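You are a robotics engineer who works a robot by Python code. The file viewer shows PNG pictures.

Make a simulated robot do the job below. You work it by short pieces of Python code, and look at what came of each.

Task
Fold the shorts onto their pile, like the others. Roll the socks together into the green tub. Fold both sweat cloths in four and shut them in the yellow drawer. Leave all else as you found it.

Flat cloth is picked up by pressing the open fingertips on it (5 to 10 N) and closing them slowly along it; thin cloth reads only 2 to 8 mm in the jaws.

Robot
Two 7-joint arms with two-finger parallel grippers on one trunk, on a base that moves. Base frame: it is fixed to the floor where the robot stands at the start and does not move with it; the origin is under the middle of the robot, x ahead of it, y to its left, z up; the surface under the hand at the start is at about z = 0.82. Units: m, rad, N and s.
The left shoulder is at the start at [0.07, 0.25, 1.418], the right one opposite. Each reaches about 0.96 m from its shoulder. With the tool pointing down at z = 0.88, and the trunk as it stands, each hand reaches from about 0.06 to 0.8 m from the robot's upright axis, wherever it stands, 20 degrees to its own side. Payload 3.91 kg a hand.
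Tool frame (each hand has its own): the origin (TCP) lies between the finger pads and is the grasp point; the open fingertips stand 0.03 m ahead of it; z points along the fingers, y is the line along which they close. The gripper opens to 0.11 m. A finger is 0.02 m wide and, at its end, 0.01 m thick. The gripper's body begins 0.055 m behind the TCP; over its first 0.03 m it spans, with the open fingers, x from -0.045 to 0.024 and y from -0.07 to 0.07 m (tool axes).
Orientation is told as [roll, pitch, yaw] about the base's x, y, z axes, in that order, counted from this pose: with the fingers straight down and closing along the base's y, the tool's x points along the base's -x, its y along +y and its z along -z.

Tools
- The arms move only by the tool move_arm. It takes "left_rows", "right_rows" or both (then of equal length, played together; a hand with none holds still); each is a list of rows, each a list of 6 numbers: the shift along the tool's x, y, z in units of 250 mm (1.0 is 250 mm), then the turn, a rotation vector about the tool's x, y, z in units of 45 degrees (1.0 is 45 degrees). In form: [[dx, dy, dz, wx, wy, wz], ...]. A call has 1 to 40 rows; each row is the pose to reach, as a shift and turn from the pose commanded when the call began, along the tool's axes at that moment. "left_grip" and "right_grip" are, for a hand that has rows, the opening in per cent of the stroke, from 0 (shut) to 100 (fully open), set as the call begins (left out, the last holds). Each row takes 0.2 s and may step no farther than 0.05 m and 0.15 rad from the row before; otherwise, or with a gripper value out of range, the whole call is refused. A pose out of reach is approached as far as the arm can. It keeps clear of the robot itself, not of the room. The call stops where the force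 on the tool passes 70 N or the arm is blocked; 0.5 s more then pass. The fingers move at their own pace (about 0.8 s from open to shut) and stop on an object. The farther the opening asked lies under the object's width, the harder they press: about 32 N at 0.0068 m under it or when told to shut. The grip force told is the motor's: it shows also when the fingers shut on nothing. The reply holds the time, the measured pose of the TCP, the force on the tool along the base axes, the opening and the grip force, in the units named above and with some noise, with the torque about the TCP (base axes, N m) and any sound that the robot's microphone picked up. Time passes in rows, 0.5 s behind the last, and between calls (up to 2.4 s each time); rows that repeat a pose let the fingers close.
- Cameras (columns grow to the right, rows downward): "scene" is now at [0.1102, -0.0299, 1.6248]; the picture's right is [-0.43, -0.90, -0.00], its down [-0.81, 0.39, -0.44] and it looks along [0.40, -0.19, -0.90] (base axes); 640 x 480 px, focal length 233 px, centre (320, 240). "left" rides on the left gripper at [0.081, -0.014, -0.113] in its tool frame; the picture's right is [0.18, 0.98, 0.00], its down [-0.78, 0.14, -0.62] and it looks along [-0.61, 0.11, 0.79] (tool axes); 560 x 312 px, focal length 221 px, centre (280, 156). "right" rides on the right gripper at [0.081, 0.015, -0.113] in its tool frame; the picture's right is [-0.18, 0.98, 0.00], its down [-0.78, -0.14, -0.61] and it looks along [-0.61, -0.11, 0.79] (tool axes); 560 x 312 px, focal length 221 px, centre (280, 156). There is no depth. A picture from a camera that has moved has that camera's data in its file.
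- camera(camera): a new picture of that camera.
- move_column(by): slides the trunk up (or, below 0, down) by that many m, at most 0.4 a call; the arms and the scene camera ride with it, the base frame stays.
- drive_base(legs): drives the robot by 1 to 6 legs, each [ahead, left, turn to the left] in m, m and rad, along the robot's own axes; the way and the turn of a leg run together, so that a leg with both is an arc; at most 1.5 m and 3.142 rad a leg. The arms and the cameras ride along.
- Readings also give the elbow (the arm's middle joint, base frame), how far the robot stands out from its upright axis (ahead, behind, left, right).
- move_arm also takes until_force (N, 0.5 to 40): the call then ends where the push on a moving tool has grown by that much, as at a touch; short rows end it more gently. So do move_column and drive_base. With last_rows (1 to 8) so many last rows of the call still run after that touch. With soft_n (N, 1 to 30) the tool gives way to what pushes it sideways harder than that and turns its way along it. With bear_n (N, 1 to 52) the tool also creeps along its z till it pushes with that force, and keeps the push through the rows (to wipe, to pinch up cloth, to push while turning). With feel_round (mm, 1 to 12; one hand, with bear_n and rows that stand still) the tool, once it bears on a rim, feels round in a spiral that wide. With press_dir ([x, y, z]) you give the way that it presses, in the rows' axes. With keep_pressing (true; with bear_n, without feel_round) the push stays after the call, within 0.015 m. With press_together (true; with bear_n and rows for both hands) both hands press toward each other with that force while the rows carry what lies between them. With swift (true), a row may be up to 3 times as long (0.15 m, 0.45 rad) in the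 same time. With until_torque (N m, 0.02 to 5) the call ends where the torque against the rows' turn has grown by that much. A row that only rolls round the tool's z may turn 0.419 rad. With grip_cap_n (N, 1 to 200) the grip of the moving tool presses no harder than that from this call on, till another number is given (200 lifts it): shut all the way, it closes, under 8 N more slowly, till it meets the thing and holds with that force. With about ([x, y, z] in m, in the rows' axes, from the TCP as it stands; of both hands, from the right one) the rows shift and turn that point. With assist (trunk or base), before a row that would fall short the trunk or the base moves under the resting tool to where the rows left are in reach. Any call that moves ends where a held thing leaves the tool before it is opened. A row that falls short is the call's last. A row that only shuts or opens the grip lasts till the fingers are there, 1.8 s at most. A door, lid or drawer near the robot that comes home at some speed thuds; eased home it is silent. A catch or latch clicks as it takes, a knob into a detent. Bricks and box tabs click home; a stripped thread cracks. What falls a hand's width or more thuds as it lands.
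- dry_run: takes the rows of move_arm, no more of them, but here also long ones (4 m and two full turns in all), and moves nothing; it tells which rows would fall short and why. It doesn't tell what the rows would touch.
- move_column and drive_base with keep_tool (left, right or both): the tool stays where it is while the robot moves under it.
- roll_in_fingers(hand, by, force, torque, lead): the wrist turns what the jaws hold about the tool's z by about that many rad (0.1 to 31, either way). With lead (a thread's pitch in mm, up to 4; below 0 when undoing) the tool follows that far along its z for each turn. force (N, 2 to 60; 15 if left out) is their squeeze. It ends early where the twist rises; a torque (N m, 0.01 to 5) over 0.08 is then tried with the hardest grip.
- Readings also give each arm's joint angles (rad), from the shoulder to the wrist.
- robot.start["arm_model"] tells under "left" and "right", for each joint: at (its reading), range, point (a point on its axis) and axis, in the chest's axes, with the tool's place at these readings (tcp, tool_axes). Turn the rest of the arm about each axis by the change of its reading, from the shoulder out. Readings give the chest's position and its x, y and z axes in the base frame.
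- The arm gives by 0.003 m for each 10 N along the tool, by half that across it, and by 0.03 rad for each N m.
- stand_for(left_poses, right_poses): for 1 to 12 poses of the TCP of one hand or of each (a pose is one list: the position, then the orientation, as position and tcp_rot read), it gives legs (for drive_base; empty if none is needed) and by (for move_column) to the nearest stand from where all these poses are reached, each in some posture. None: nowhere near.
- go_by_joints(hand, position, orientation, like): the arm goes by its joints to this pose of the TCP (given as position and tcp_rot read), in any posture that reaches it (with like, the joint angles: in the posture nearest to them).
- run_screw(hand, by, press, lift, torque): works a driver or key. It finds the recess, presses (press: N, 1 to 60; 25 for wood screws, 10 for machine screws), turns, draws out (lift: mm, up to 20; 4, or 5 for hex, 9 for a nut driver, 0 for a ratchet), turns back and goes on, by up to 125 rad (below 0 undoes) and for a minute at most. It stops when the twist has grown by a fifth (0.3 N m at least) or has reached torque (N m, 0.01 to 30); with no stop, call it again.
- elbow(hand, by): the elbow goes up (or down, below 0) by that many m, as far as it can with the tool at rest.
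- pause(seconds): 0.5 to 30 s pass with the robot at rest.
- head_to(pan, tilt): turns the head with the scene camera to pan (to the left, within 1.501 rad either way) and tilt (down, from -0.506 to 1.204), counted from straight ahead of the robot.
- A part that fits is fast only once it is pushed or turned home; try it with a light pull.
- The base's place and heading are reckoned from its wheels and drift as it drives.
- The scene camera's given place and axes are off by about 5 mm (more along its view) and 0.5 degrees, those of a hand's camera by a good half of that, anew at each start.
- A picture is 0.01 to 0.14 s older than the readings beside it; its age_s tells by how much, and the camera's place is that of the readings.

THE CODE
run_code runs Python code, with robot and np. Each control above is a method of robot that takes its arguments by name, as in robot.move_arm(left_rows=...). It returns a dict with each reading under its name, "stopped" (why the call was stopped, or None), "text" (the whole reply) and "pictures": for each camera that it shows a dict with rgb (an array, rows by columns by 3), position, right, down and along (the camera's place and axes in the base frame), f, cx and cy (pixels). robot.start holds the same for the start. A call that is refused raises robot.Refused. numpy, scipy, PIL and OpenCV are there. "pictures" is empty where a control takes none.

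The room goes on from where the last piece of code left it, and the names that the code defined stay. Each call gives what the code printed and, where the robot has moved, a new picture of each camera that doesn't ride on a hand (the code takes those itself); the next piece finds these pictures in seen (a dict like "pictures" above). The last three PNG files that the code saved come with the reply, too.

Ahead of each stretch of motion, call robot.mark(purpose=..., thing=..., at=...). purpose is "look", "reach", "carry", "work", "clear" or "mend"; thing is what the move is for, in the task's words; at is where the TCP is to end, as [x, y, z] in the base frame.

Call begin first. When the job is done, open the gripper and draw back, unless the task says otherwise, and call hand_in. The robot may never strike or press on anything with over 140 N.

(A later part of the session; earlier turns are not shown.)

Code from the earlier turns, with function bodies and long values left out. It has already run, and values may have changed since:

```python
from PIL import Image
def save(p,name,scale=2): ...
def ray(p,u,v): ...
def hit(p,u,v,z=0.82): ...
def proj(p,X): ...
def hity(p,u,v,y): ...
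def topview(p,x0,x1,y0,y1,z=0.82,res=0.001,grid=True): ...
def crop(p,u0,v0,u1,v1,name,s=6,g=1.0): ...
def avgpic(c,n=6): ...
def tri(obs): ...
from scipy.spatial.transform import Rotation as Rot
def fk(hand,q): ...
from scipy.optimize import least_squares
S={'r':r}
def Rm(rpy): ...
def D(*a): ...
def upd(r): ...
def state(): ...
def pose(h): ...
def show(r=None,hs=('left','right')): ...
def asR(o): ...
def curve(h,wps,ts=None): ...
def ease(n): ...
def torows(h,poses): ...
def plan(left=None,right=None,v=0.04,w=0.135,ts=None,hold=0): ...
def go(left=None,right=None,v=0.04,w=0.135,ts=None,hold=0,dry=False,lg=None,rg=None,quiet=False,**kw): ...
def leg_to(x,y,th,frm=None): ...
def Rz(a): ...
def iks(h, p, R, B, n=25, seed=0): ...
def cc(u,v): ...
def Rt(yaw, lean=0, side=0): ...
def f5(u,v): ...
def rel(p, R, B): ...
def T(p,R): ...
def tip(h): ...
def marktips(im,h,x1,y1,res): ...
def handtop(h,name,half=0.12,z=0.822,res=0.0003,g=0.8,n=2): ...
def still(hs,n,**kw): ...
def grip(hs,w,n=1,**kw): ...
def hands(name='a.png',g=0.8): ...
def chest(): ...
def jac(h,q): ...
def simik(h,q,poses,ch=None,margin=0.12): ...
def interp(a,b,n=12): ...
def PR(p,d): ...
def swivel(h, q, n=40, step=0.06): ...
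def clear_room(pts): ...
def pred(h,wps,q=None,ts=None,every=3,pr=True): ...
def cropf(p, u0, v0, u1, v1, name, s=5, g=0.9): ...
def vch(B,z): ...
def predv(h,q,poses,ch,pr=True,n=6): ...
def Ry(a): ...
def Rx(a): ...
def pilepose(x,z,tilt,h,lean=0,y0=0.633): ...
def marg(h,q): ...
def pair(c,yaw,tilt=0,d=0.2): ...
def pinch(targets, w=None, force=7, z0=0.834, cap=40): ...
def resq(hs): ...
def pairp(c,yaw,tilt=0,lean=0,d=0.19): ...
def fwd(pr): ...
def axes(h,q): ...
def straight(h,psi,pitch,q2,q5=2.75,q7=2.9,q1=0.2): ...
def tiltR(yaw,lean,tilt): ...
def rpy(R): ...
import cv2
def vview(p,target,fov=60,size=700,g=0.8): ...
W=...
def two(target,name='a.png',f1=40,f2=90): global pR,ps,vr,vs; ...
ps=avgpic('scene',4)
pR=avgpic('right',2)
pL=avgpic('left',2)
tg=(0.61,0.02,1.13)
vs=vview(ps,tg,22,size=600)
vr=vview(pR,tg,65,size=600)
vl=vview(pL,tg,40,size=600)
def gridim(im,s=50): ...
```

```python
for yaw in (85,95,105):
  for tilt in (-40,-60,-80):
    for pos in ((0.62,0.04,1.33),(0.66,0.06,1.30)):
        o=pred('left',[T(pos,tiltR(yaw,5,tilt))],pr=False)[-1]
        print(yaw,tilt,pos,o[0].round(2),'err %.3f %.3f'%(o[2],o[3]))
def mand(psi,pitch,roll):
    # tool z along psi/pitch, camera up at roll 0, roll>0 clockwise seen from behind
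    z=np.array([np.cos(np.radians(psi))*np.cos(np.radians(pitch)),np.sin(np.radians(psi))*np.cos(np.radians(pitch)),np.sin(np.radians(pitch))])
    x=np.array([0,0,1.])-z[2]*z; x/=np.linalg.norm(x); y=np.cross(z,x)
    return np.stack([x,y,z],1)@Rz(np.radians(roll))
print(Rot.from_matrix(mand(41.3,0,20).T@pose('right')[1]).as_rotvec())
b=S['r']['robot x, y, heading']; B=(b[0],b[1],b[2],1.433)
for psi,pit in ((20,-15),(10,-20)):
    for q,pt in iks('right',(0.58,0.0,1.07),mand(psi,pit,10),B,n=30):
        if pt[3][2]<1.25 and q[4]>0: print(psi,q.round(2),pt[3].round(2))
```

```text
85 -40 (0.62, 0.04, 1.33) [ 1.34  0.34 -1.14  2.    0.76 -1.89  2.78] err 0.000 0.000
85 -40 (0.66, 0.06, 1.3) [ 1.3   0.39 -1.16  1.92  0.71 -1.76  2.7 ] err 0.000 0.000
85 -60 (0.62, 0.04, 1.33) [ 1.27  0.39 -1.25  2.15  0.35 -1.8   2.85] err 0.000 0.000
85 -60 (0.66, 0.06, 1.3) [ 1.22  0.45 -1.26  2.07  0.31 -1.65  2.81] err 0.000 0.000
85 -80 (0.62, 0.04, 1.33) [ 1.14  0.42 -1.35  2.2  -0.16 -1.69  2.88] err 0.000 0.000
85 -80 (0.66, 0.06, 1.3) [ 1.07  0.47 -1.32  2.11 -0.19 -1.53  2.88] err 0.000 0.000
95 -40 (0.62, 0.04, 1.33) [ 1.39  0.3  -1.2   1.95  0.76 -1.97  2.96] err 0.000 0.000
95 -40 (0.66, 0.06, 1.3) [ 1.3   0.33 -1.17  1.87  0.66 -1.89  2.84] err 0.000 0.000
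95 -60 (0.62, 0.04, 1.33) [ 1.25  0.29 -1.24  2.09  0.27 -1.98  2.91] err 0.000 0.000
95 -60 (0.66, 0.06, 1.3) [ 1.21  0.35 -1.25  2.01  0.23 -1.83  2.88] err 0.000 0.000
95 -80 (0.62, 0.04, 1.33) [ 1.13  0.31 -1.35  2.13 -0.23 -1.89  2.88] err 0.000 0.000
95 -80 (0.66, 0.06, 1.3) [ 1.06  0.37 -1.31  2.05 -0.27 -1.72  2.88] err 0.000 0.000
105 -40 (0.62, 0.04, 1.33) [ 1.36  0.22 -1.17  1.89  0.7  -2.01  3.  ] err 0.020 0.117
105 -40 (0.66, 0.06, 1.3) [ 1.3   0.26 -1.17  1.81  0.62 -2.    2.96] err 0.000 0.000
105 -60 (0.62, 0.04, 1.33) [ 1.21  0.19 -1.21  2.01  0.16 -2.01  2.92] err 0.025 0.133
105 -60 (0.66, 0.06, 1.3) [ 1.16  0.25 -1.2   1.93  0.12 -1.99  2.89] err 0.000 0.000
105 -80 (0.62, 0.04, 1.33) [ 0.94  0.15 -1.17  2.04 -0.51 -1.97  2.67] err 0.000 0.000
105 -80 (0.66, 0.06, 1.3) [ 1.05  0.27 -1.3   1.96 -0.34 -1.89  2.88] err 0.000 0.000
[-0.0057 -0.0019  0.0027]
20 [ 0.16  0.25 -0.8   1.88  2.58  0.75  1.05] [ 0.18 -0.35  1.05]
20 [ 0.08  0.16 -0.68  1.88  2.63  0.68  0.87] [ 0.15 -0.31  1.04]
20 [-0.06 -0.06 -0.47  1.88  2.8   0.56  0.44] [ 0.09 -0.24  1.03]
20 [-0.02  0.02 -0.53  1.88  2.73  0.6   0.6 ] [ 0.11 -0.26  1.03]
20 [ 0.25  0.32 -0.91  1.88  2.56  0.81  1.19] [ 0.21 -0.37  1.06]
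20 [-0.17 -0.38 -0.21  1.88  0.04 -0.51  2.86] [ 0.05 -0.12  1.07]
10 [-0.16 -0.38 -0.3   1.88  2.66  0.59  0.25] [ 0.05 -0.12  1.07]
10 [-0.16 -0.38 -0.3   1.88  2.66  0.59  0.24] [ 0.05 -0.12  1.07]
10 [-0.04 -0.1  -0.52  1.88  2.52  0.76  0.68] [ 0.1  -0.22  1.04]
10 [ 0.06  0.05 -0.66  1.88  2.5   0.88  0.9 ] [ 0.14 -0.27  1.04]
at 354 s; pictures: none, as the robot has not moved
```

```python
WL=[T((0.655,0.055,1.31),tiltR(90,5,-60))]
WR=[T((0.565,-0.035,1.075),mand(16,-20,10))]
pred('right',WR,every=1); go(left=WL,right=WR,dry=True)
robot.mark(purpose='reach',thing='socks (toes)',at=[float(x) for x in WR[0][0]])
go(left=WL,right=WR,v=0.02,w=0.08,rg=0.07)
robot.pause(seconds=0.6)
def three(tg,f=(22,65,40),name='a.png',n=3):
    global ps,pR,pL,vs,vr,vl
    pR=avgpic('right',1); pL=avgpic('left',1); ps=avgpic('scene',n)
    vs=vview(ps,tg,f[0],size=600); vr=vview(pR,tg,f[1],size=600); vl=vview(pL,tg,f[2],size=600)
    Image.fromarray(np.hstack([gridim(v['rgb']) for v in (vs,vr,vl)])).save(name)
three((0.64,0.0,1.08)); hands('h.png')
```

```text
right [ 0.557 -0.079  1.061] q [ 0.11  0.61 -0.79  1.91  2.09  0.22  1.89] elb [ 0.17 -0.48  1.1 ] gap 0.078 err 0.000 0.000
   right [ 0.552 -0.07   1.067] q [ 0.24  0.67 -0.99  1.98  2.32  0.49  1.74] elb [ 0.21 -0.49  1.12] gap 0.063 err 0.000 0.000
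   right [ 0.548 -0.062  1.073] q [ 0.3   0.65 -1.07  2.03  2.46  0.69  1.59] elb [ 0.23 -0.49  1.12] gap 0.070 err 0.000 0.000
   right [ 0.543 -0.053  1.078] q [ 0.34  0.6  -1.11  2.07  2.56  0.89  1.47] elb [ 0.24 -0.47  1.12] gap 0.086 err 0.000 0.000
   right [ 0.54  -0.046  1.083] q [ 0.35  0.55 -1.12  2.09  2.6   1.04  1.39] elb [ 0.25 -0.45  1.11] gap 0.104 err 0.000 0.000
   right [ 0.538 -0.043  1.085] q [ 0.36  0.53 -1.12  2.1   2.62  1.11  1.35] elb [ 0.25 -0.44  1.1 ] gap 0.114 err 0.000 0.000
6 rows: every row is in reach
t 356.7 stopped None base [0.0169, -0.0227, 0.055] chest z 1.4349 out [0.644, 0.29, 0.452, 0.513]
  left [0.629, 0.0513, 1.324] [-60.1  -2.4  94.4] F [0.2, -0.3, -0.5] w 0.0066 gf 24.0 elb [0.4227, 0.3857, 1.2937] q [1.169, 0.372, -1.194, 2.059, 0.236, -1.785, 2.794]
  right [0.5373, -0.042, 1.0851] [-25.9  67.7 168.8] F [-0.1, 0.3, -0.5] w 0.0698 gf 0.0 elb [0.2476, -0.4401, 1.1046] q [0.354, 0.522, -1.119, 2.096, 2.616, 1.103, 1.347]
  ["left joints allow a turn about the tool's z of: [6.283, -1.047]", "right joints allow a turn about the tool's z of: [2.793, -5.236]", 'stops so far: 5']
at 359 s; pictures: scene, a.png, h.png
```

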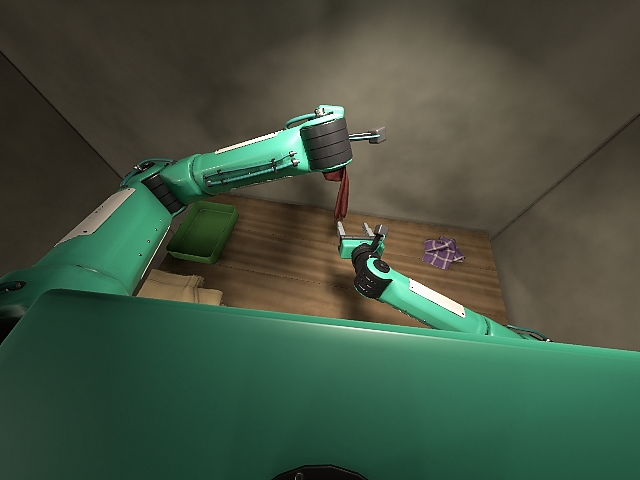

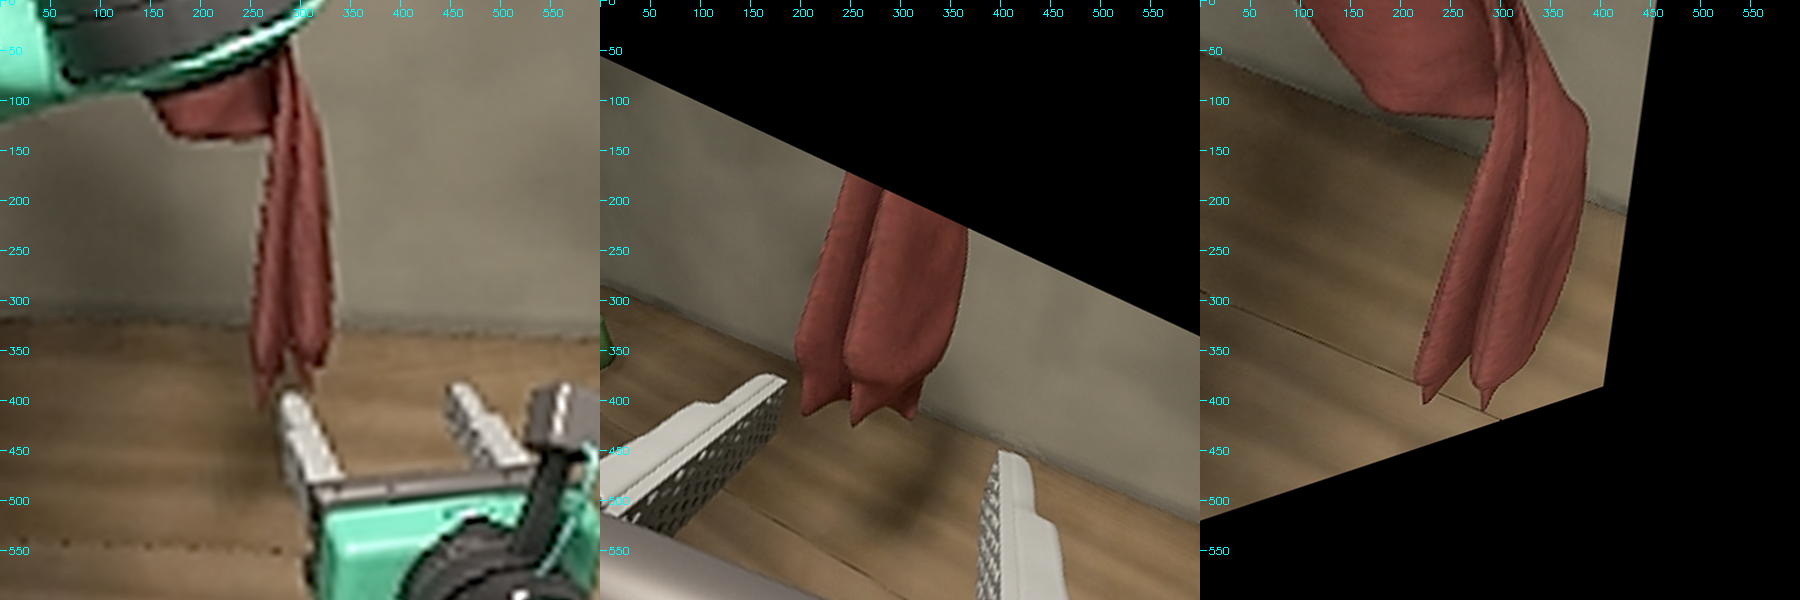

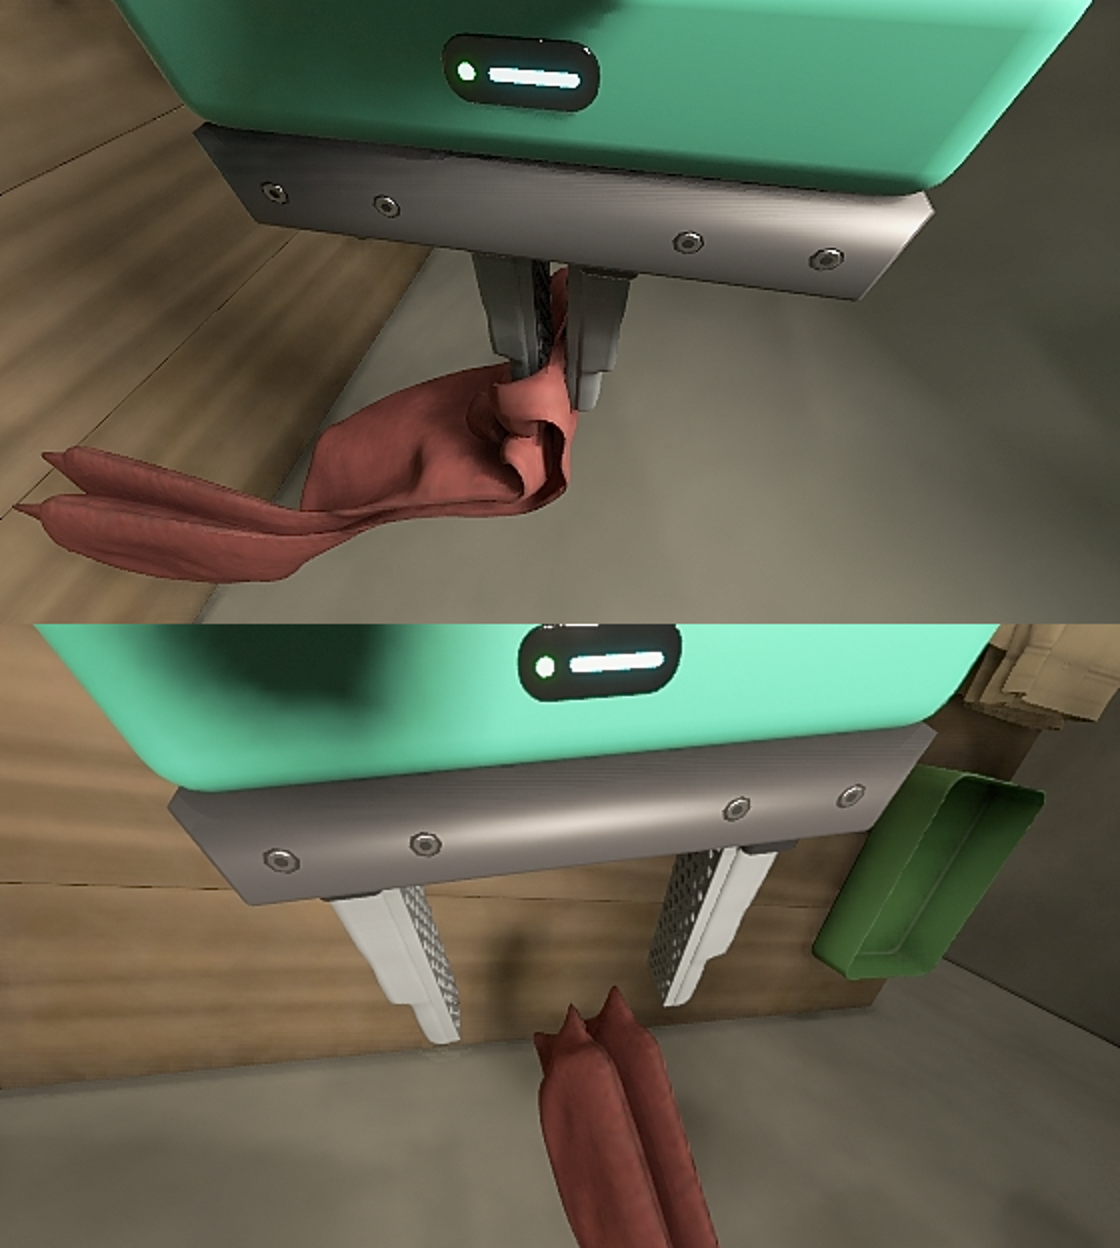

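```python
for name,o in dict(tip1=[(vr,255,425),(vl,283,411)],tip2=[(vs,262,408),(vr,205,415),(vl,225,404)],sh1=[(vr,247,345),(vl,272,372)],sh2=[(vs,252,345),(vr,196,345),(vl,216,368)],far=[(vr,311,419),(vs,313,395)],farsh=[(vr,345,350),(vs,328,345),(vl,335,345)]).items():
    X,e=tri(o); P,R=pose('right'); print(name,X.round(3),'tool',(R.T@(X-P)).round(3),e)
```

```text
tip1 [ 0.601 -0.002  1.034] tool [-0.026 -0.015  0.086] [array([10.4, -1.5]), array([-10.8,   3.1])]
tip2 [0.594 0.019 1.044] tool [-0.021 -0.039  0.081] [array([-1.2, 11.6]), array([ 12.5, -12.9]), array([-6.2,  3.2])]
sh1 [0.607 0.004 1.074] tool [ 0.012 -0.026  0.079] [array([10.6, -1.3]), array([-11.4,   3.2])]
sh2 [0.601 0.023 1.08 ] tool [ 0.014 -0.047  0.077] [array([-1. , 17.6]), array([ 16.2, -16.6]), array([-8.4,  0.7])]
far [ 0.64  -0.007  1.005] tool [-0.039  0.002  0.129] [array([-0.3,  0.5]), array([ 0.2, -0.6])]
farsh [ 0.636 -0.019  1.056] tool [0.008 0.004 0.105] [array([-14.5,   6. ]), array([ 9.6, -7.1]), array([ 3.3, -3. ])]
at 359 s; pictures: none, as the robot has not moved
```

```python
P,R=pose('right')
W=[(P+R@[-0.001,-0.02,0.04],R),(P+R@[-0.002,-0.021,0.104],R)]
robot.mark(purpose='reach',thing='socks (toes)',at=[float(x) for x in W[-1][0]])
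go(right=W,v=0.025)
r=grip(('right',),0,n=1,grip_cap_n=200); show(r,('right',)); resq(('right',))
three((0.65,0.0,1.10),f=(25,80,50)); hands('h.png')
```

```text
t 360.3 stopped None base [0.0169, -0.0227, 0.055] chest z 1.435 out [0.646, 0.29, 0.452, 0.45]
  right [0.6281, 0.0061, 1.049] [-25.6  67.9 168.7] F [-0.2, 0.2, -0.1] w 0.0698 gf 0.0 elb [0.2935, -0.3767, 1.1023] q [0.476, 0.36, -1.107, 1.765, 2.649, 0.962, 1.374]
  ["right joints allow a turn about the tool's z of: [2.269, -5.061]", 'stops so far: 5']
t 365.6 stopped None base [0.0169, -0.0227, 0.055] chest z 1.435 out [0.644, 0.29, 0.452, 0.45]
  right [0.6283, 0.006, 1.0491] [-25.6  67.6 168.7] F [0.3, -0.2, -0.9] w 0.004 gf 31.9 elb [0.2935, -0.3767, 1.1023] q [0.478, 0.36, -1.105, 1.765, 2.655, 0.963, 1.372]
  ["right joints allow a turn about the tool's z of: [2.269, -5.061]", 'stops so far: 5']
at 366 s; pictures: scene, a.png, h.png
```

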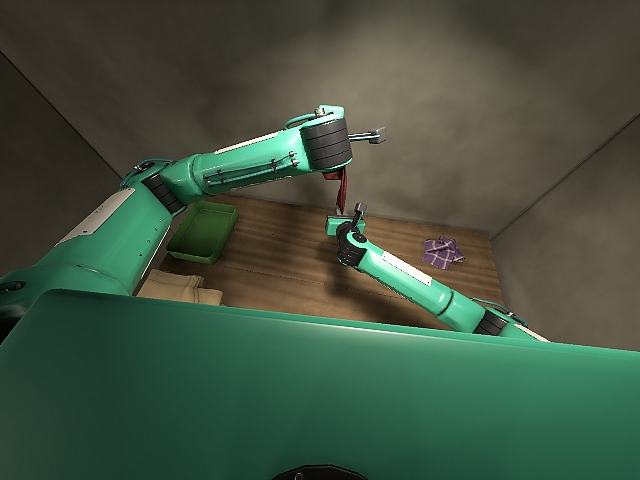

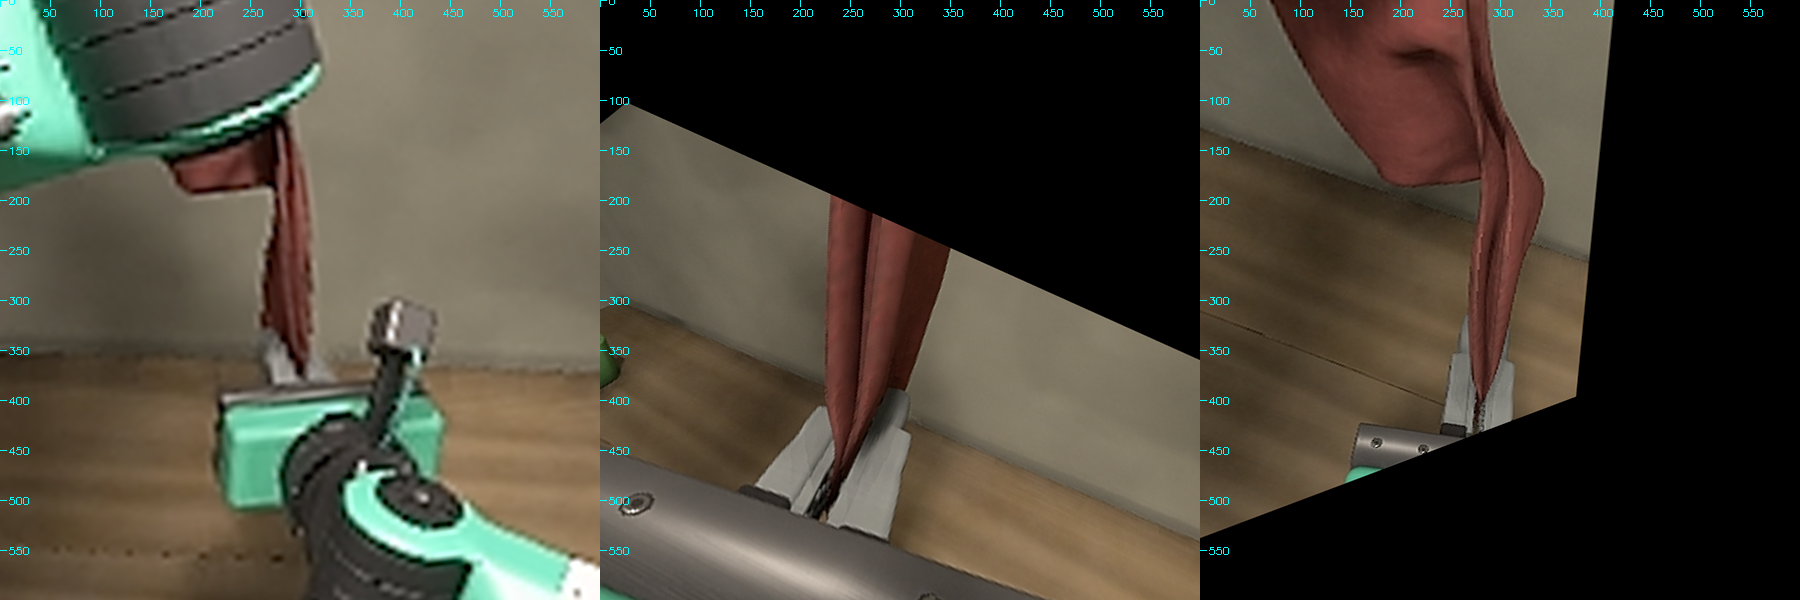

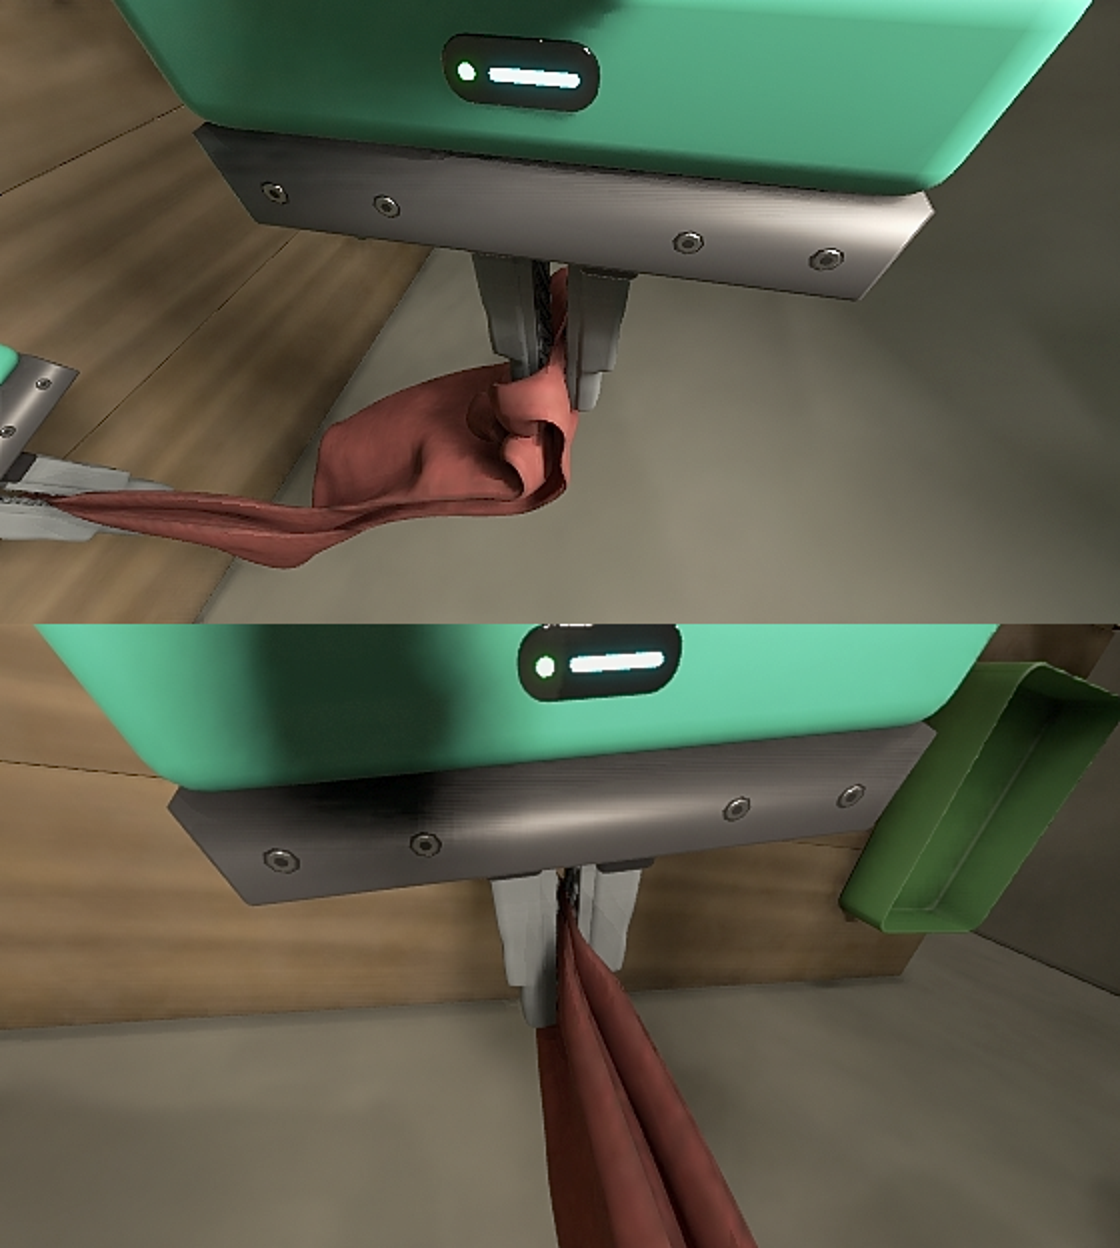

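```python
c,Q=chest(); q0=np.array(S['r']['right_joint angles']); P0,Rr0=pose('right')
qn=straight('right',40,0,0.42,q1=0.35); Pn=Q@fk('right',qn)[0]+c; zn=Q@fk('right',qn)[1][:,2]; print(qn.round(2),Pn.round(3),zn.round(2))
sm=lambda x:(lambda y:y*y*(3-2*y))(np.clip(x,0,1))
def windpath(N=80,q6c=0.2,e5=-2.75,e7=-2.9):
    out=[];q=q0.copy()
    tot=(q0[4]-e5)+(q0[6]-e7)
    for i in range(1,N+1):
        s=i/N; k=sm(s/0.25)
        d=tot*s; ex=(q0[4]-e5)-(q0[6]-e7); exs=ex*sm((s-0.1)/0.9)
        q5=q0[4]-(d+exs)/2; q7=q0[6]-(d-exs)/2; q6=q0[5]+(q6c-q0[5])*k
        Pt=P0+(Pn-P0)*k; nom=q0[:4]+(qn[:4]-q0[:4])*k
        f=lambda x:np.r_[(Q@fk('right',np.r_[x,q5,q6,q7])[0]+c-Pt)*100,(x-nom)]
        x=least_squares(f,q[:4]).x; q=np.r_[x,q5,q6,q7]; P,R,_=fk('right',q); out.append((Q@P+c,Q@R,q.copy()))
    return out
WP=windpath(); o=simik('right',q0,[(a,b) for a,b,_ in WP])
for i in range(3,80,4):
    z=WP[i][1][:,2]; print(i,WP[i][2].round(2),o[i][0].round(2),'elb',o[i][1][3].round(2),'err %.3f'%o[i][3],'psi %.0f pit %.0f'%(np.degrees(np.arctan2(z[1],z[0])),np.degrees(np.arcsin(z[2]))),'step %.3f'%Rot.from_matrix(WP[i-1][1].T@WP[i][1]).magnitude())
```

```text
[ 0.35  0.42 -0.77  1.59  2.75  0.    2.9 ] [ 0.671 -0.031  1.073] [ 0.73  0.68 -0.  ]
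3 [ 0.44  0.35 -1.1   1.71  2.41  0.88  1.13] [ 0.53  0.39 -1.22  1.71  2.44  0.95  1.23] elb [ 0.31 -0.39  1.11] err 0.000 psi 15 pit -12 step 0.106
7 [ 0.39  0.37 -1.03  1.67  2.17  0.69  0.89] [ 0.61  0.45 -1.33  1.67  2.23  0.88  1.08] elb [ 0.33 -0.41  1.14] err 0.000 psi 20 pit -3 step 0.114
11 [ 0.35  0.38 -0.93  1.62  1.92  0.47  0.65] [ 0.7   0.51 -1.44  1.62  2.05  0.81  0.9 ] elb [ 0.35 -0.43  1.16] err 0.000 psi 26 pit 2 step 0.120
15 [ 0.33  0.39 -0.84  1.59  1.67  0.28  0.42] [ 0.8   0.56 -1.54  1.59  1.92  0.75  0.64] elb [ 0.37 -0.44  1.19] err 0.000 psi 33 pit 5 step 0.122
19 [ 0.33  0.39 -0.8   1.57  1.4   0.2   0.2 ] [ 0.87  0.58 -1.62  1.57  1.86  0.75  0.28] elb [ 0.38 -0.45  1.21] err 0.000 psi 36 pit 5 step 0.121
23 [ 0.33  0.39 -0.8   1.56  1.13  0.2  -0.01] [ 0.91  0.57 -1.69  1.56  1.82  0.78 -0.13] elb [ 0.39 -0.45  1.22] err 0.000 psi 38 pit 7 step 0.122
27 [ 0.34  0.4  -0.79  1.54  0.85  0.2  -0.21] [ 0.96  0.57 -1.75  1.54  1.77  0.8  -0.54] elb [ 0.4  -0.45  1.23] err 0.000 psi 40 pit 8 step 0.122
31 [ 0.34  0.4  -0.79  1.53  0.57  0.2  -0.42] [ 1.    0.57 -1.81  1.53  1.73  0.81 -0.96] elb [ 0.41 -0.45  1.24] err 0.000 psi 42 pit 8 step 0.122
35 [ 0.35  0.41 -0.78  1.52  0.29  0.2  -0.61] [ 1.03  0.57 -1.86  1.52  1.7   0.81 -1.38] elb [ 0.41 -0.45  1.25] err 0.000 psi 45 pit 7 step 0.123
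39 [ 0.36  0.41 -0.77  1.51 -0.    0.2  -0.81] [ 1.07  0.57 -1.9   1.51  1.67  0.79 -1.82] elb [ 0.42 -0.45  1.26] err 0.000 psi 47 pit 6 step 0.123
43 [ 0.36  0.42 -0.76  1.52 -0.29  0.2  -1.01] [ 1.11  0.57 -1.94  1.52  1.66  0.76 -2.27] elb [ 0.42 -0.45  1.27] err 0.000 psi 49 pit 5 step 0.123
47 [ 0.37  0.42 -0.75  1.53 -0.58  0.2  -1.2 ] [ 1.14  0.58 -1.97  1.53  1.67  0.73 -2.74] elb [ 0.43 -0.45  1.29] err 0.000 psi 51 pit 3 step 0.123
51 [ 0.37  0.43 -0.74  1.54 -0.87  0.2  -1.4 ] [ 1.47  0.36 -2.52  1.54  1.97  1.05 -3.  ] elb [ 0.49 -0.37  1.38] err 0.103 psi 51 pit 0 step 0.122
55 [ 0.38  0.43 -0.74  1.56 -1.15  0.2  -1.6 ] [ 1.58  0.25 -2.57  1.56  2.05  1.14 -3.  ] elb [ 0.5  -0.33  1.42] err 0.565 psi 52 pit -2 step 0.122
59 [ 0.38  0.44 -0.74  1.58 -1.43  0.2  -1.8 ] [ 1.7   0.16 -2.57  1.6   2.07  1.18 -3.  ] elb [ 0.51 -0.29  1.47] err 1.022 psi 51 pit -4 step 0.121
63 [ 0.38  0.44 -0.73  1.6  -1.71  0.2  -2.  ] [ 1.86  0.06 -2.57  1.69  2.04  1.18 -3.  ] elb [ 0.5  -0.26  1.53] err 1.440 psi 50 pit -6 step 0.121
67 [ 0.38  0.44 -0.74  1.61 -1.98  0.2  -2.22] [ 2.14 -0.16 -2.57  1.89  2.05  1.15 -3.  ] elb [ 0.44 -0.17  1.63] err 1.792 psi 48 pit -7 step 0.120
71 [ 0.37  0.43 -0.74  1.63 -2.25  0.2  -2.44] [ 2.49 -0.4  -2.57  2.11  2.02  1.23 -3.  ] elb [ 0.33 -0.08  1.71] err 2.032 psi 47 pit -8 step 0.119
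75 [ 0.37  0.43 -0.75  1.64 -2.5   0.2  -2.66] [ 2.63 -0.4  -2.57  2.11  2.    1.06 -3.  ] elb [ 0.29 -0.09  1.74] err 2.218 psi 44 pit -8 step 0.119
79 [ 0.36  0.43 -0.75  1.65 -2.75  0.2  -2.9 ] [ 2.75 -0.4  -2.57  2.09  1.95  0.92 -3.  ] elb [ 0.25 -0.09  1.76] err 2.427 psi 42 pit -8 step 0.119
at 366 s; pictures: none, as the robot has not moved
```

```python
def windplan(q,targets,h='right'):
    # targets: list of (TCP, q6, q5+q7); steps stay in the row space of J (what the arm's own solver does)
    c,Q=chest(); q=np.array(q,float); out=[]
    for Pt,q6,tot in targets:
        for it in range(6):
            P,Rr,J,pt=jac(h,q); U,Sg,Vt=np.linalg.svd(J); N=Vt[:6].T
            A=[J[:3]*100,np.eye(7)[[5]]*10,(np.eye(7)[[4]]+np.eye(7)[[6]])*10,np.eye(7)[:4]*1.0,(np.eye(7)[[4]]-np.eye(7)[[6]])*0.05]
            b=[(Q.T@(Pt-c)-P)*100,[(q6-q[5])*10],[(tot-q[4]-q[6])*10],(qn[:4]-q[:4])*0.1,[-(q[4]-q[6])*0.005]]
            x=np.linalg.lstsq(np.vstack(A)@N,np.concatenate([np.atleast_1d(v) for v in b]),rcond=None)[0]
            q=q+N@x*(1/(6-it))
        P,R,_=fk(h,q); out.append((Q@P+c,Q@R,q.copy()))
    return out
t0=q0[4]+q0[6]; tg=[]
n1=12
for i in range(1,n1+1):
    k=sm(i/n1); tg.append((P0+(Pn-P0)*k,q0[5]+(0.15-q0[5])*k,t0-0.6*(i/n1)**2))
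t1=tg[-1][2]
for i in range(1,71): tg.append((Pn,0.15,t1-0.13*i))
WP=windplan(q0,tg); o=simik('right',q0,[(a,b) for a,b,_ in WP])
for i in range(3,len(WP),4):
    z=WP[i][1][:,2]; print(i,WP[i][2].round(2),o[i][0].round(2),'elb',o[i][1][3].round(2),'err %.3f'%o[i][3],'psi %.0f pit %.0f'%(np.degrees(np.arctan2(z[1],z[0])),np.degrees(np.arcsin(z[2]))),'step %.3f'%Rot.from_matrix(WP[i-1][1].T@WP[i][1]).magnitude())
```

```text
3 [ 0.36  0.33 -1.02  1.65  2.09  0.75  1.87] [ 0.36  0.33 -1.01  1.65  2.08  0.75  1.87] elb [ 0.26 -0.37  1.08] err 0.000 psi 16 pit -2 step 0.114
7 [ 0.54  0.53 -1.15  1.6   1.74  0.36  2.02] [ 0.53  0.53 -1.13  1.6   1.74  0.35  2.01] elb [ 0.3  -0.44  1.13] err 0.000 psi 40 pit 2 step 0.163
11 [ 0.48  0.52 -0.98  1.59  1.67  0.15  1.75] [ 0.6   0.57 -1.17  1.59  1.72  0.28  1.83] elb [ 0.32 -0.45  1.15] err 0.000 psi 43 pit -1 step 0.063
15 [ 0.41  0.47 -0.89  1.59  1.6   0.15  1.3 ] [ 0.61  0.57 -1.21  1.59  1.73  0.37  1.39] elb [ 0.32 -0.45  1.16] err 0.000 psi 41 pit 1 step 0.108
19 [ 0.38  0.44 -0.85  1.59  1.6   0.15  0.78] [ 0.64  0.57 -1.27  1.59  1.76  0.44  0.9 ] elb [ 0.33 -0.45  1.16] err 0.000 psi 39 pit 2 step 0.118
23 [ 0.38  0.45 -0.86  1.59  1.63  0.15  0.23] [ 0.7   0.59 -1.35  1.59  1.79  0.48  0.39] elb [ 0.34 -0.46  1.18] err 0.000 psi 40 pit 2 step 0.136
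27 [ 0.39  0.45 -0.87  1.59  1.52  0.15 -0.17] [ 0.76  0.6  -1.43  1.59  1.78  0.52 -0.08] elb [ 0.35 -0.46  1.19] err 0.000 psi 40 pit 2 step 0.131
31 [ 0.36  0.42 -0.82  1.58  1.43  0.15 -0.6 ] [ 0.79  0.59 -1.48  1.58  1.79  0.59 -0.55] elb [ 0.36 -0.46  1.19] err 0.000 psi 39 pit 3 step 0.122
35 [ 0.35  0.41 -0.81  1.57  1.24  0.15 -0.94] [ 0.82  0.59 -1.54  1.57  1.78  0.64 -1.01] elb [ 0.37 -0.45  1.2 ] err 0.000 psi 39 pit 4 step 0.127
39 [ 0.34  0.41 -0.8   1.56  1.02  0.15 -1.23] [ 0.86  0.59 -1.6   1.56  1.76  0.67 -1.47] elb [ 0.38 -0.45  1.21] err 0.000 psi 40 pit 5 step 0.129
43 [ 0.34  0.41 -0.79  1.55  0.79  0.15 -1.52] [ 0.9   0.59 -1.65  1.55  1.73  0.69 -1.94] elb [ 0.39 -0.45  1.22] err 0.000 psi 41 pit 6 step 0.130
47 [ 0.35  0.41 -0.78  1.54  0.55  0.15 -1.8 ] [ 0.93  0.59 -1.7   1.54  1.71  0.7  -2.41] elb [ 0.39 -0.45  1.23] err 0.000 psi 43 pit 6 step 0.131
51 [ 0.35  0.41 -0.78  1.54  0.31  0.15 -2.08] [ 0.97  0.59 -1.74  1.54  1.69  0.71 -2.89] elb [ 0.4  -0.45  1.24] err 0.000 psi 44 pit 6 step 0.131
55 [ 0.35  0.41 -0.77  1.54  0.06  0.15 -2.36] [ 1.46  0.3  -2.57  1.53  2.1   1.23 -3.  ] elb [ 0.49 -0.35  1.38] err 0.164 psi 46 pit 5 step 0.131
59 [ 0.36  0.42 -0.76  1.54 -0.18  0.15 -2.63] [ 1.56  0.19 -2.57  1.54  2.15  1.32 -3.  ] elb [ 0.5  -0.31  1.41] err 0.681 psi 47 pit 4 step 0.131
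63 [ 0.36  0.42 -0.76  1.54 -0.42  0.15 -2.91] [ 1.67  0.11 -2.57  1.58  2.12  1.37 -3.  ] elb [ 0.51 -0.27  1.46] err 1.175 psi 48 pit 3 step 0.131
67 [ 0.37  0.43 -0.75  1.55 -0.66  0.15 -3.19] [ 1.81  0.06 -2.57  1.64  2.03  1.33 -3.  ] elb [ 0.5  -0.25  1.51] err 1.617 psi 49 pit 1 step 0.131
71 [ 0.37  0.43 -0.75  1.56 -0.9   0.15 -3.47] [ 2.   -0.03 -2.57  1.77  1.95  1.19 -3.  ] elb [ 0.48 -0.22  1.59] err 1.992 psi 49 pit 0 step 0.131
75 [ 0.37  0.43 -0.75  1.57 -1.13  0.15 -3.76] [ 2.45 -0.4  -2.57  2.07  2.11  1.21 -3.  ] elb [ 0.34 -0.08  1.71] err 2.271 psi 50 pit -1 step 0.131
79 [ 0.37  0.43 -0.75  1.58 -1.35  0.15 -4.07] [ 2.66 -0.4  -2.57  2.12  1.99  1.05 -3.  ] elb [ 0.28 -0.09  1.75] err 2.454 psi 49 pit -3 step 0.131
at 366 s; pictures: none, as the robot has not moved
```

```python
def side(P,psi,D,phi,ax=-0.005):
    a=np.array([np.cos(np.radians(psi)),np.sin(np.radians(psi)),0]); l=np.array([-a[1],a[0],0])
    return np.array(P)+ax*a+D*(np.sin(np.radians(phi))*l+np.cos(np.radians(phi))*np.array([0,0,1.]))
Pa=P0+(Pn-P0)*0.4; Pb=P0+(Pn-P0)*0.8
WR=[(Pa,mand(26,-12,-30)),(Pb,mand(37,-4,-90)),(Pn,mand(43,0,-150))]
WL=[T(side(Pa,26,0.255,25,0.025),tiltR(70,5,-50)),T(side(Pb,37,0.248,55,0.005),tiltR(52,8,-42)),T(side(Pn,43,0.235,80),tiltR(43,8,-35))]
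ts=[0.33,0.66,1]
pred('right',WR,ts=ts,every=4); pred('left',WL,ts=ts,every=2); go(left=WL,right=WR,ts=ts,dry=True)
pl=plan(WL,WR,ts=ts); print([round(np.linalg.norm(a[0]+0.03*a[1][:,2]-b[0]),3) for a,b in zip(pl['left'],pl['right'])], np.linalg.norm(tip('left')-P0))
```

```text
right [0.629 0.005 1.05 ] q [ 0.49  0.37 -1.12  1.75  2.65  0.95  1.35] elb [ 0.3  -0.38  1.1 ] gap 0.174 err 0.000 0.000
   right [ 0.638 -0.002  1.054] q [ 0.58  0.45 -1.23  1.74  2.57  0.86  1.17] elb [ 0.32 -0.41  1.13] gap 0.147 err 0.000 0.000
   right [ 0.646 -0.009  1.059] q [ 0.68  0.52 -1.35  1.73  2.5   0.76  0.98] elb [ 0.34 -0.43  1.16] gap 0.124 err 0.000 0.000
   right [ 0.655 -0.017  1.064] q [ 0.78  0.56 -1.48  1.69  2.3   0.7   0.74] elb [ 0.36 -0.45  1.19] gap 0.109 err 0.000 0.000
   right [ 0.663 -0.024  1.069] q [ 0.89  0.6  -1.61  1.65  2.13  0.64  0.48] elb [ 0.38 -0.46  1.22] gap 0.098 err 0.000 0.000
   right [ 0.668 -0.028  1.071] q [ 0.96  0.6  -1.71  1.62  2.    0.67  0.17] elb [ 0.4  -0.46  1.24] gap 0.098 err 0.000 0.000
   right [ 0.671 -0.031  1.073] q [ 1.03  0.6  -1.81  1.59  1.9   0.68 -0.15] elb [ 0.41 -0.46  1.26] gap 0.098 err 0.000 0.000
   right [ 0.671 -0.031  1.073] q [ 1.04  0.6  -1.81  1.59  1.89  0.68 -0.18] elb [ 0.41 -0.46  1.26] gap 0.098 err 0.000 0.000
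   left [0.627 0.059 1.324] q [ 1.17  0.4  -1.18  2.07  0.28 -1.74  2.76] elb [0.42 0.39 1.29] gap 0.630 err 0.000 0.000
   left [0.61  0.09  1.316] q [ 1.14  0.55 -1.11  2.16  0.5  -1.59  2.6 ] elb [0.39 0.45 1.3 ] gap 0.690 err 0.000 0.000
   left [0.581 0.12  1.296] q [ 1.1   0.71 -1.08  2.24  0.67 -1.46  2.44] elb [0.35 0.5  1.3 ] gap 0.741 err 0.000 0.000
   left [0.535 0.149 1.247] q [ 1.01  0.87 -1.11  2.33  0.74 -1.32  2.3 ] elb [0.3  0.54 1.3 ] gap 0.782 err 0.000 0.000
   left [0.51  0.15  1.198] q [ 0.94  0.91 -1.17  2.34  0.73 -1.24  2.2 ] elb [0.28 0.55 1.29] gap 0.789 err 0.000 0.000
   left [0.496 0.147 1.15 ] q [ 0.88  0.91 -1.24  2.31  0.7  -1.18  2.13] elb [0.27 0.55 1.27] gap 0.787 err 0.000 0.000
   left [0.495 0.145 1.138] q [ 0.87  0.91 -1.25  2.3   0.69 -1.17  2.11] elb [0.27 0.55 1.27] gap 0.786 err 0.000 0.000
26 rows: every row is in reach
[np.float64(0.265), np.float64(0.264), np.float64(0.263), np.float64(0.262), np.float64(0.26), np.float64(0.259), np.float64(0.258), np.float64(0.257), np.float64(0.256), np.float64(0.255), np.float64(0.253), np.float64(0.252), np.float64(0.251), np.float64(0.251), np.float64(0.25), np.float64(0.25), np.float64(0.248), np.float64(0.245), np.float64(0.244), np.float64(0.242), np.float64(0.241), np.float64(0.24), np.float64(0.239), np.float64(0.237), np.float64(0.236), np.float64(0.235)] 0.26571130104772545
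at 366 s; pictures: scene
```

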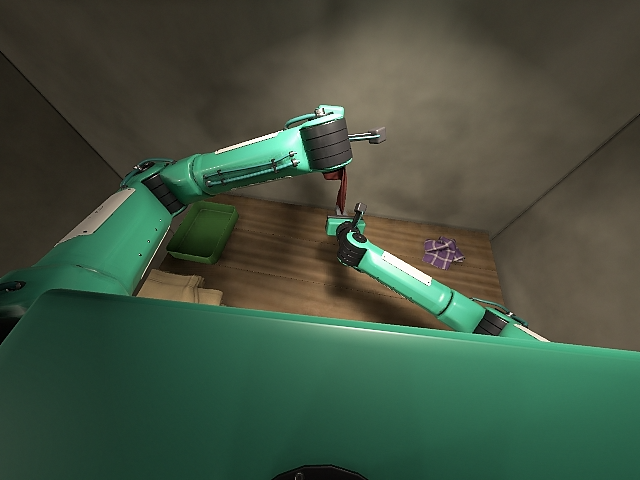

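```python
WR=[(Pa,mand(27,-12,-15)),(Pb,mand(37,-4,-50)),(Pn,mand(43,0,-85))]
WL=[T(side(Pa,27,0.258,25,0.025),tiltR(70,5,-50)),T(side(Pb,37,0.252,55,0.005),tiltR(52,8,-42)),T(side(Pn,43,0.245,80),tiltR(43,8,-35))]
robot.mark(purpose='work',thing='socks (roll them up)',at=[float(x) for x in Pn])
go(left=WL,right=WR,ts=ts)
three((0.62,0.04,1.06),f=(30,90,80)); hands('h.png')
```

```text
t 370.0 stopped None base [0.0169, -0.0227, 0.055] chest z 1.4349 out [0.678, 0.29, 0.64, 0.541]
  left [0.4887, 0.1554, 1.1413] [-35.4  -6.4  48. ] F [0.1, 1.1, 0.1] w 0.0066 gf 23.8 elb [0.2525, 0.5562, 1.2765] q [0.852, 0.942, -1.232, 2.325, 0.691, -1.164, 2.107]
  right [0.67, -0.0306, 1.0746] [ 90.    4.9 -47.3] F [-0.3, 0.4, 0.4] w 0.004 gf 32.0 elb [0.359, -0.4693, 1.1975] q [0.787, 0.616, -1.449, 1.607, 1.815, 0.471, 0.805]
  ["left joints allow a turn about the tool's z of: [5.934, -2.094]", "right joints allow a turn about the tool's z of: [3.665, -4.189]", 'stops so far: 5']
at 370 s; pictures: scene, a.png, h.png
```

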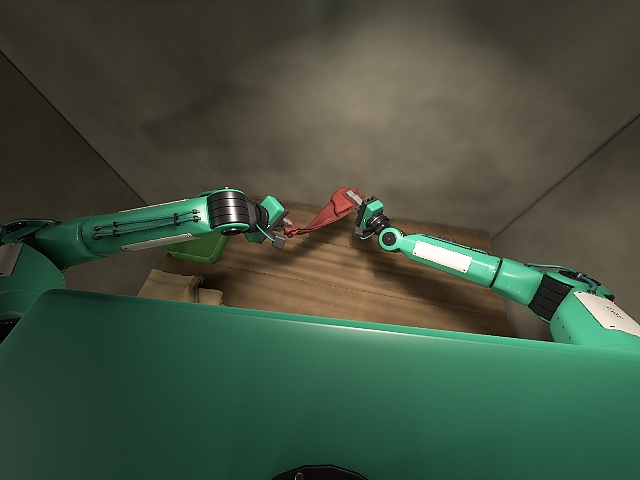

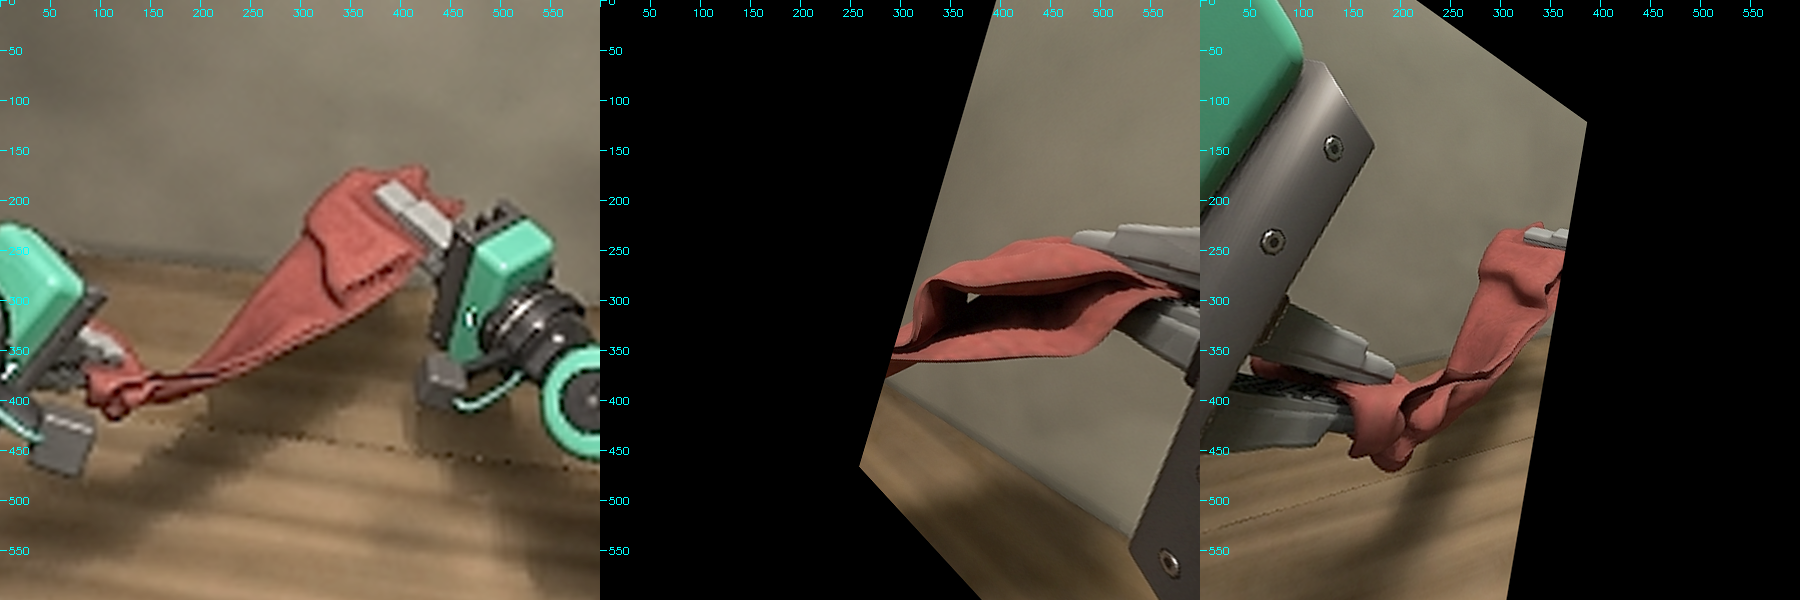

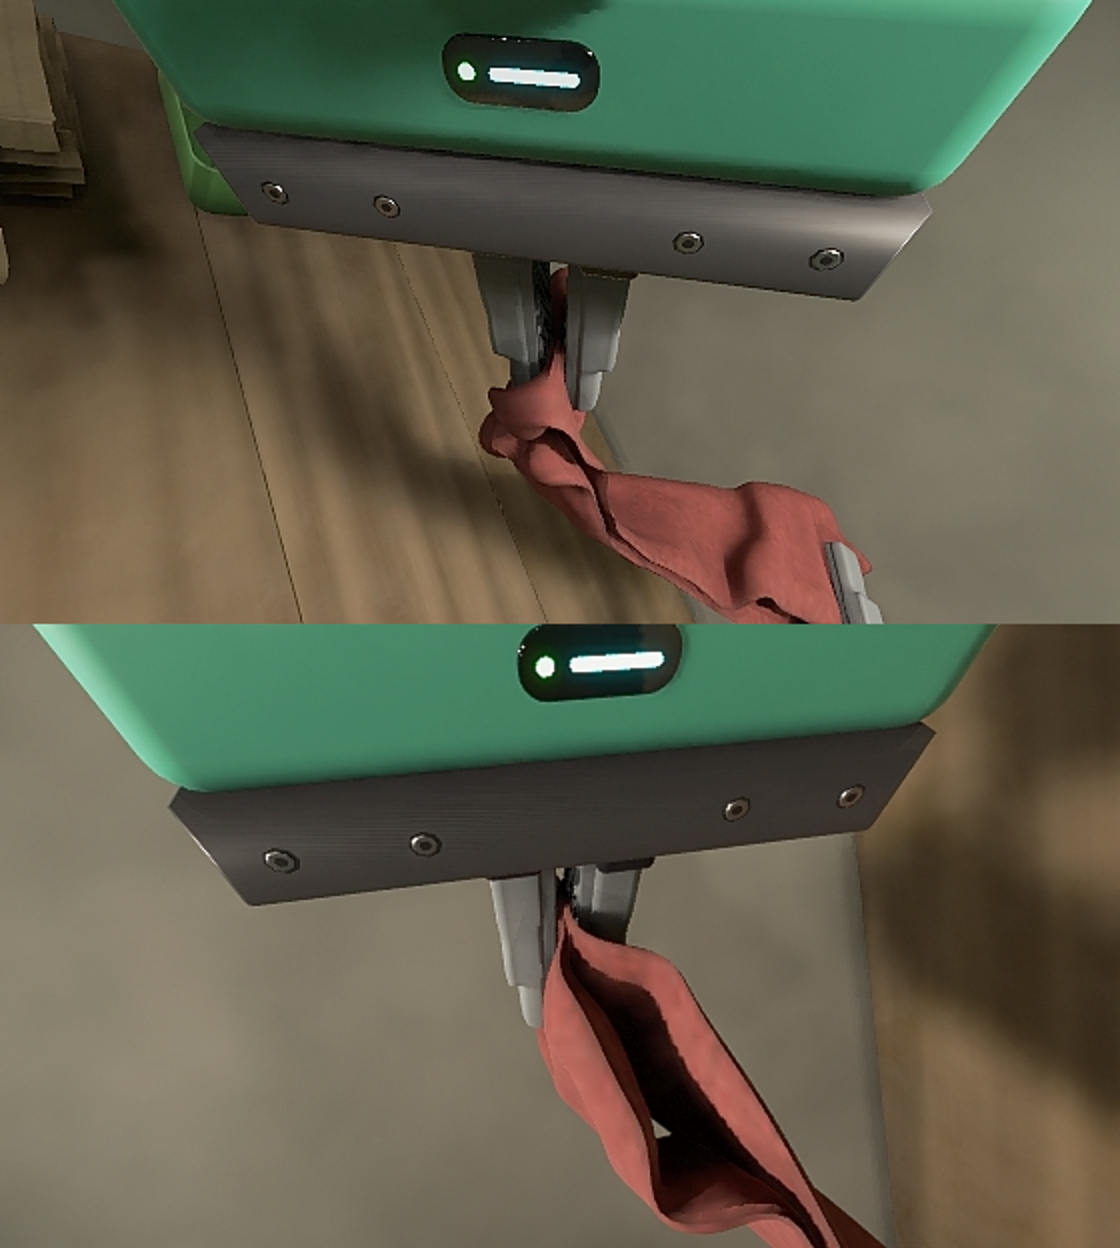

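```python
def jpath(q1,n=8):
    c,Q=chest(); q0=np.array(S['r']['right_joint angles']); 
    for s in np.linspace(0,1,n+1):
        P,R,pt=fk('right',q0+(q1-q0)*s); P=Q@P+c; R=Q@R; z=R[:,2]
        print('%.2f'%s,P.round(3),'psi %.0f pit %.0f'%(np.degrees(np.arctan2(z[1],z[0])),np.degrees(np.arcsin(z[2]))),'D %.3f'%np.linalg.norm(P-tip('left')))
    return P,R
q1=qn.copy(); q1[4:]=[0.6,0,-1.35]; jpath(q1); print()
q1[4:]=[-0.35,0,-0.4]; jpath(q1)
```

```text
0.00 [ 0.668 -0.029  1.076] psi 43 pit -0 D 0.244
0.12 [ 0.662 -0.014  1.087] psi 46 pit 2 D 0.227
0.25 [ 0.657 -0.003  1.095] psi 48 pit 4 D 0.215
0.38 [0.654 0.004 1.1  ] psi 49 pit 5 D 0.208
0.50 [0.654 0.006 1.101] psi 50 pit 5 D 0.206
0.62 [0.655 0.004 1.099] psi 50 pit 5 D 0.209
0.75 [ 0.659 -0.002  1.094] psi 48 pit 4 D 0.216
0.88 [ 0.664 -0.014  1.085] psi 46 pit 2 D 0.229
1.00 [ 0.671 -0.03   1.074] psi 43 pit -0 D 0.247

0.00 [ 0.668 -0.029  1.076] psi 43 pit -0 D 0.244
0.12 [ 0.657 -0.009  1.093] psi 48 pit 4 D 0.219
0.25 [0.647 0.005 1.103] psi 52 pit 7 D 0.201
0.38 [0.64  0.014 1.107] psi 55 pit 8 D 0.190
0.50 [0.637 0.018 1.106] psi 56 pit 7 D 0.185
0.62 [0.64  0.016 1.101] psi 55 pit 5 D 0.189
0.75 [0.647 0.007 1.093] psi 53 pit 3 D 0.201
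0.88 [ 0.658 -0.008  1.083] psi 49 pit 1 D 0.221
1.00 [ 0.671 -0.03   1.074] psi 43 pit -0 D 0.247
at 370 s; pictures: none, as the robot has not moved
```

```python
def windto(q5,q7):
    c,Q=chest(); q=qn.copy(); q[4:]=[q5,0,q7]; P,R,_=fk('right',q); P=Q@P+c; R=Q@R
    r=upd(robot.go_by_joints(hand='right',position=[float(x) for x in P],orientation=[float(x) for x in rpy(R)],like=[float(x) for x in q])); show(r); return r
robot.mark(purpose='work',thing='socks (roll them up)',at=[float(x) for x in Pn])
go(left=[T(side(Pn,43,0.23,78,-0.012),tiltR(43,8,-35))],v=0.02,quiet=True)
windto(1.0,-1.75)
three((0.64,0.01,1.06),f=(25,80,70)); hands('h.png')
```

```text
t 374.5 stopped None base [0.0169, -0.0227, 0.055] chest z 1.435 out [0.68, 0.29, 0.624, 0.484]
  left [0.4938, 0.1349, 1.1447] [-35.1  -6.4  47.7] F [1.8, -0.4, -1.0] w 0.0067 gf 23.3 elb [0.2704, 0.5397, 1.2647] q [0.869, 0.88, -1.232, 2.309, 0.691, -1.213, 2.117]
  right [0.6714, -0.0295, 1.0743] [-89.8 -16.1 133.2] F [-0.9, 0.4, 0.4] w 0.004 gf 31.4 elb [0.252, -0.4087, 1.0908] q [0.346, 0.417, -0.759, 1.599, 0.948, -0.01, -1.705]
  ['stops so far: 5']
at 375 s; pictures: scene, a.png, h.png
```

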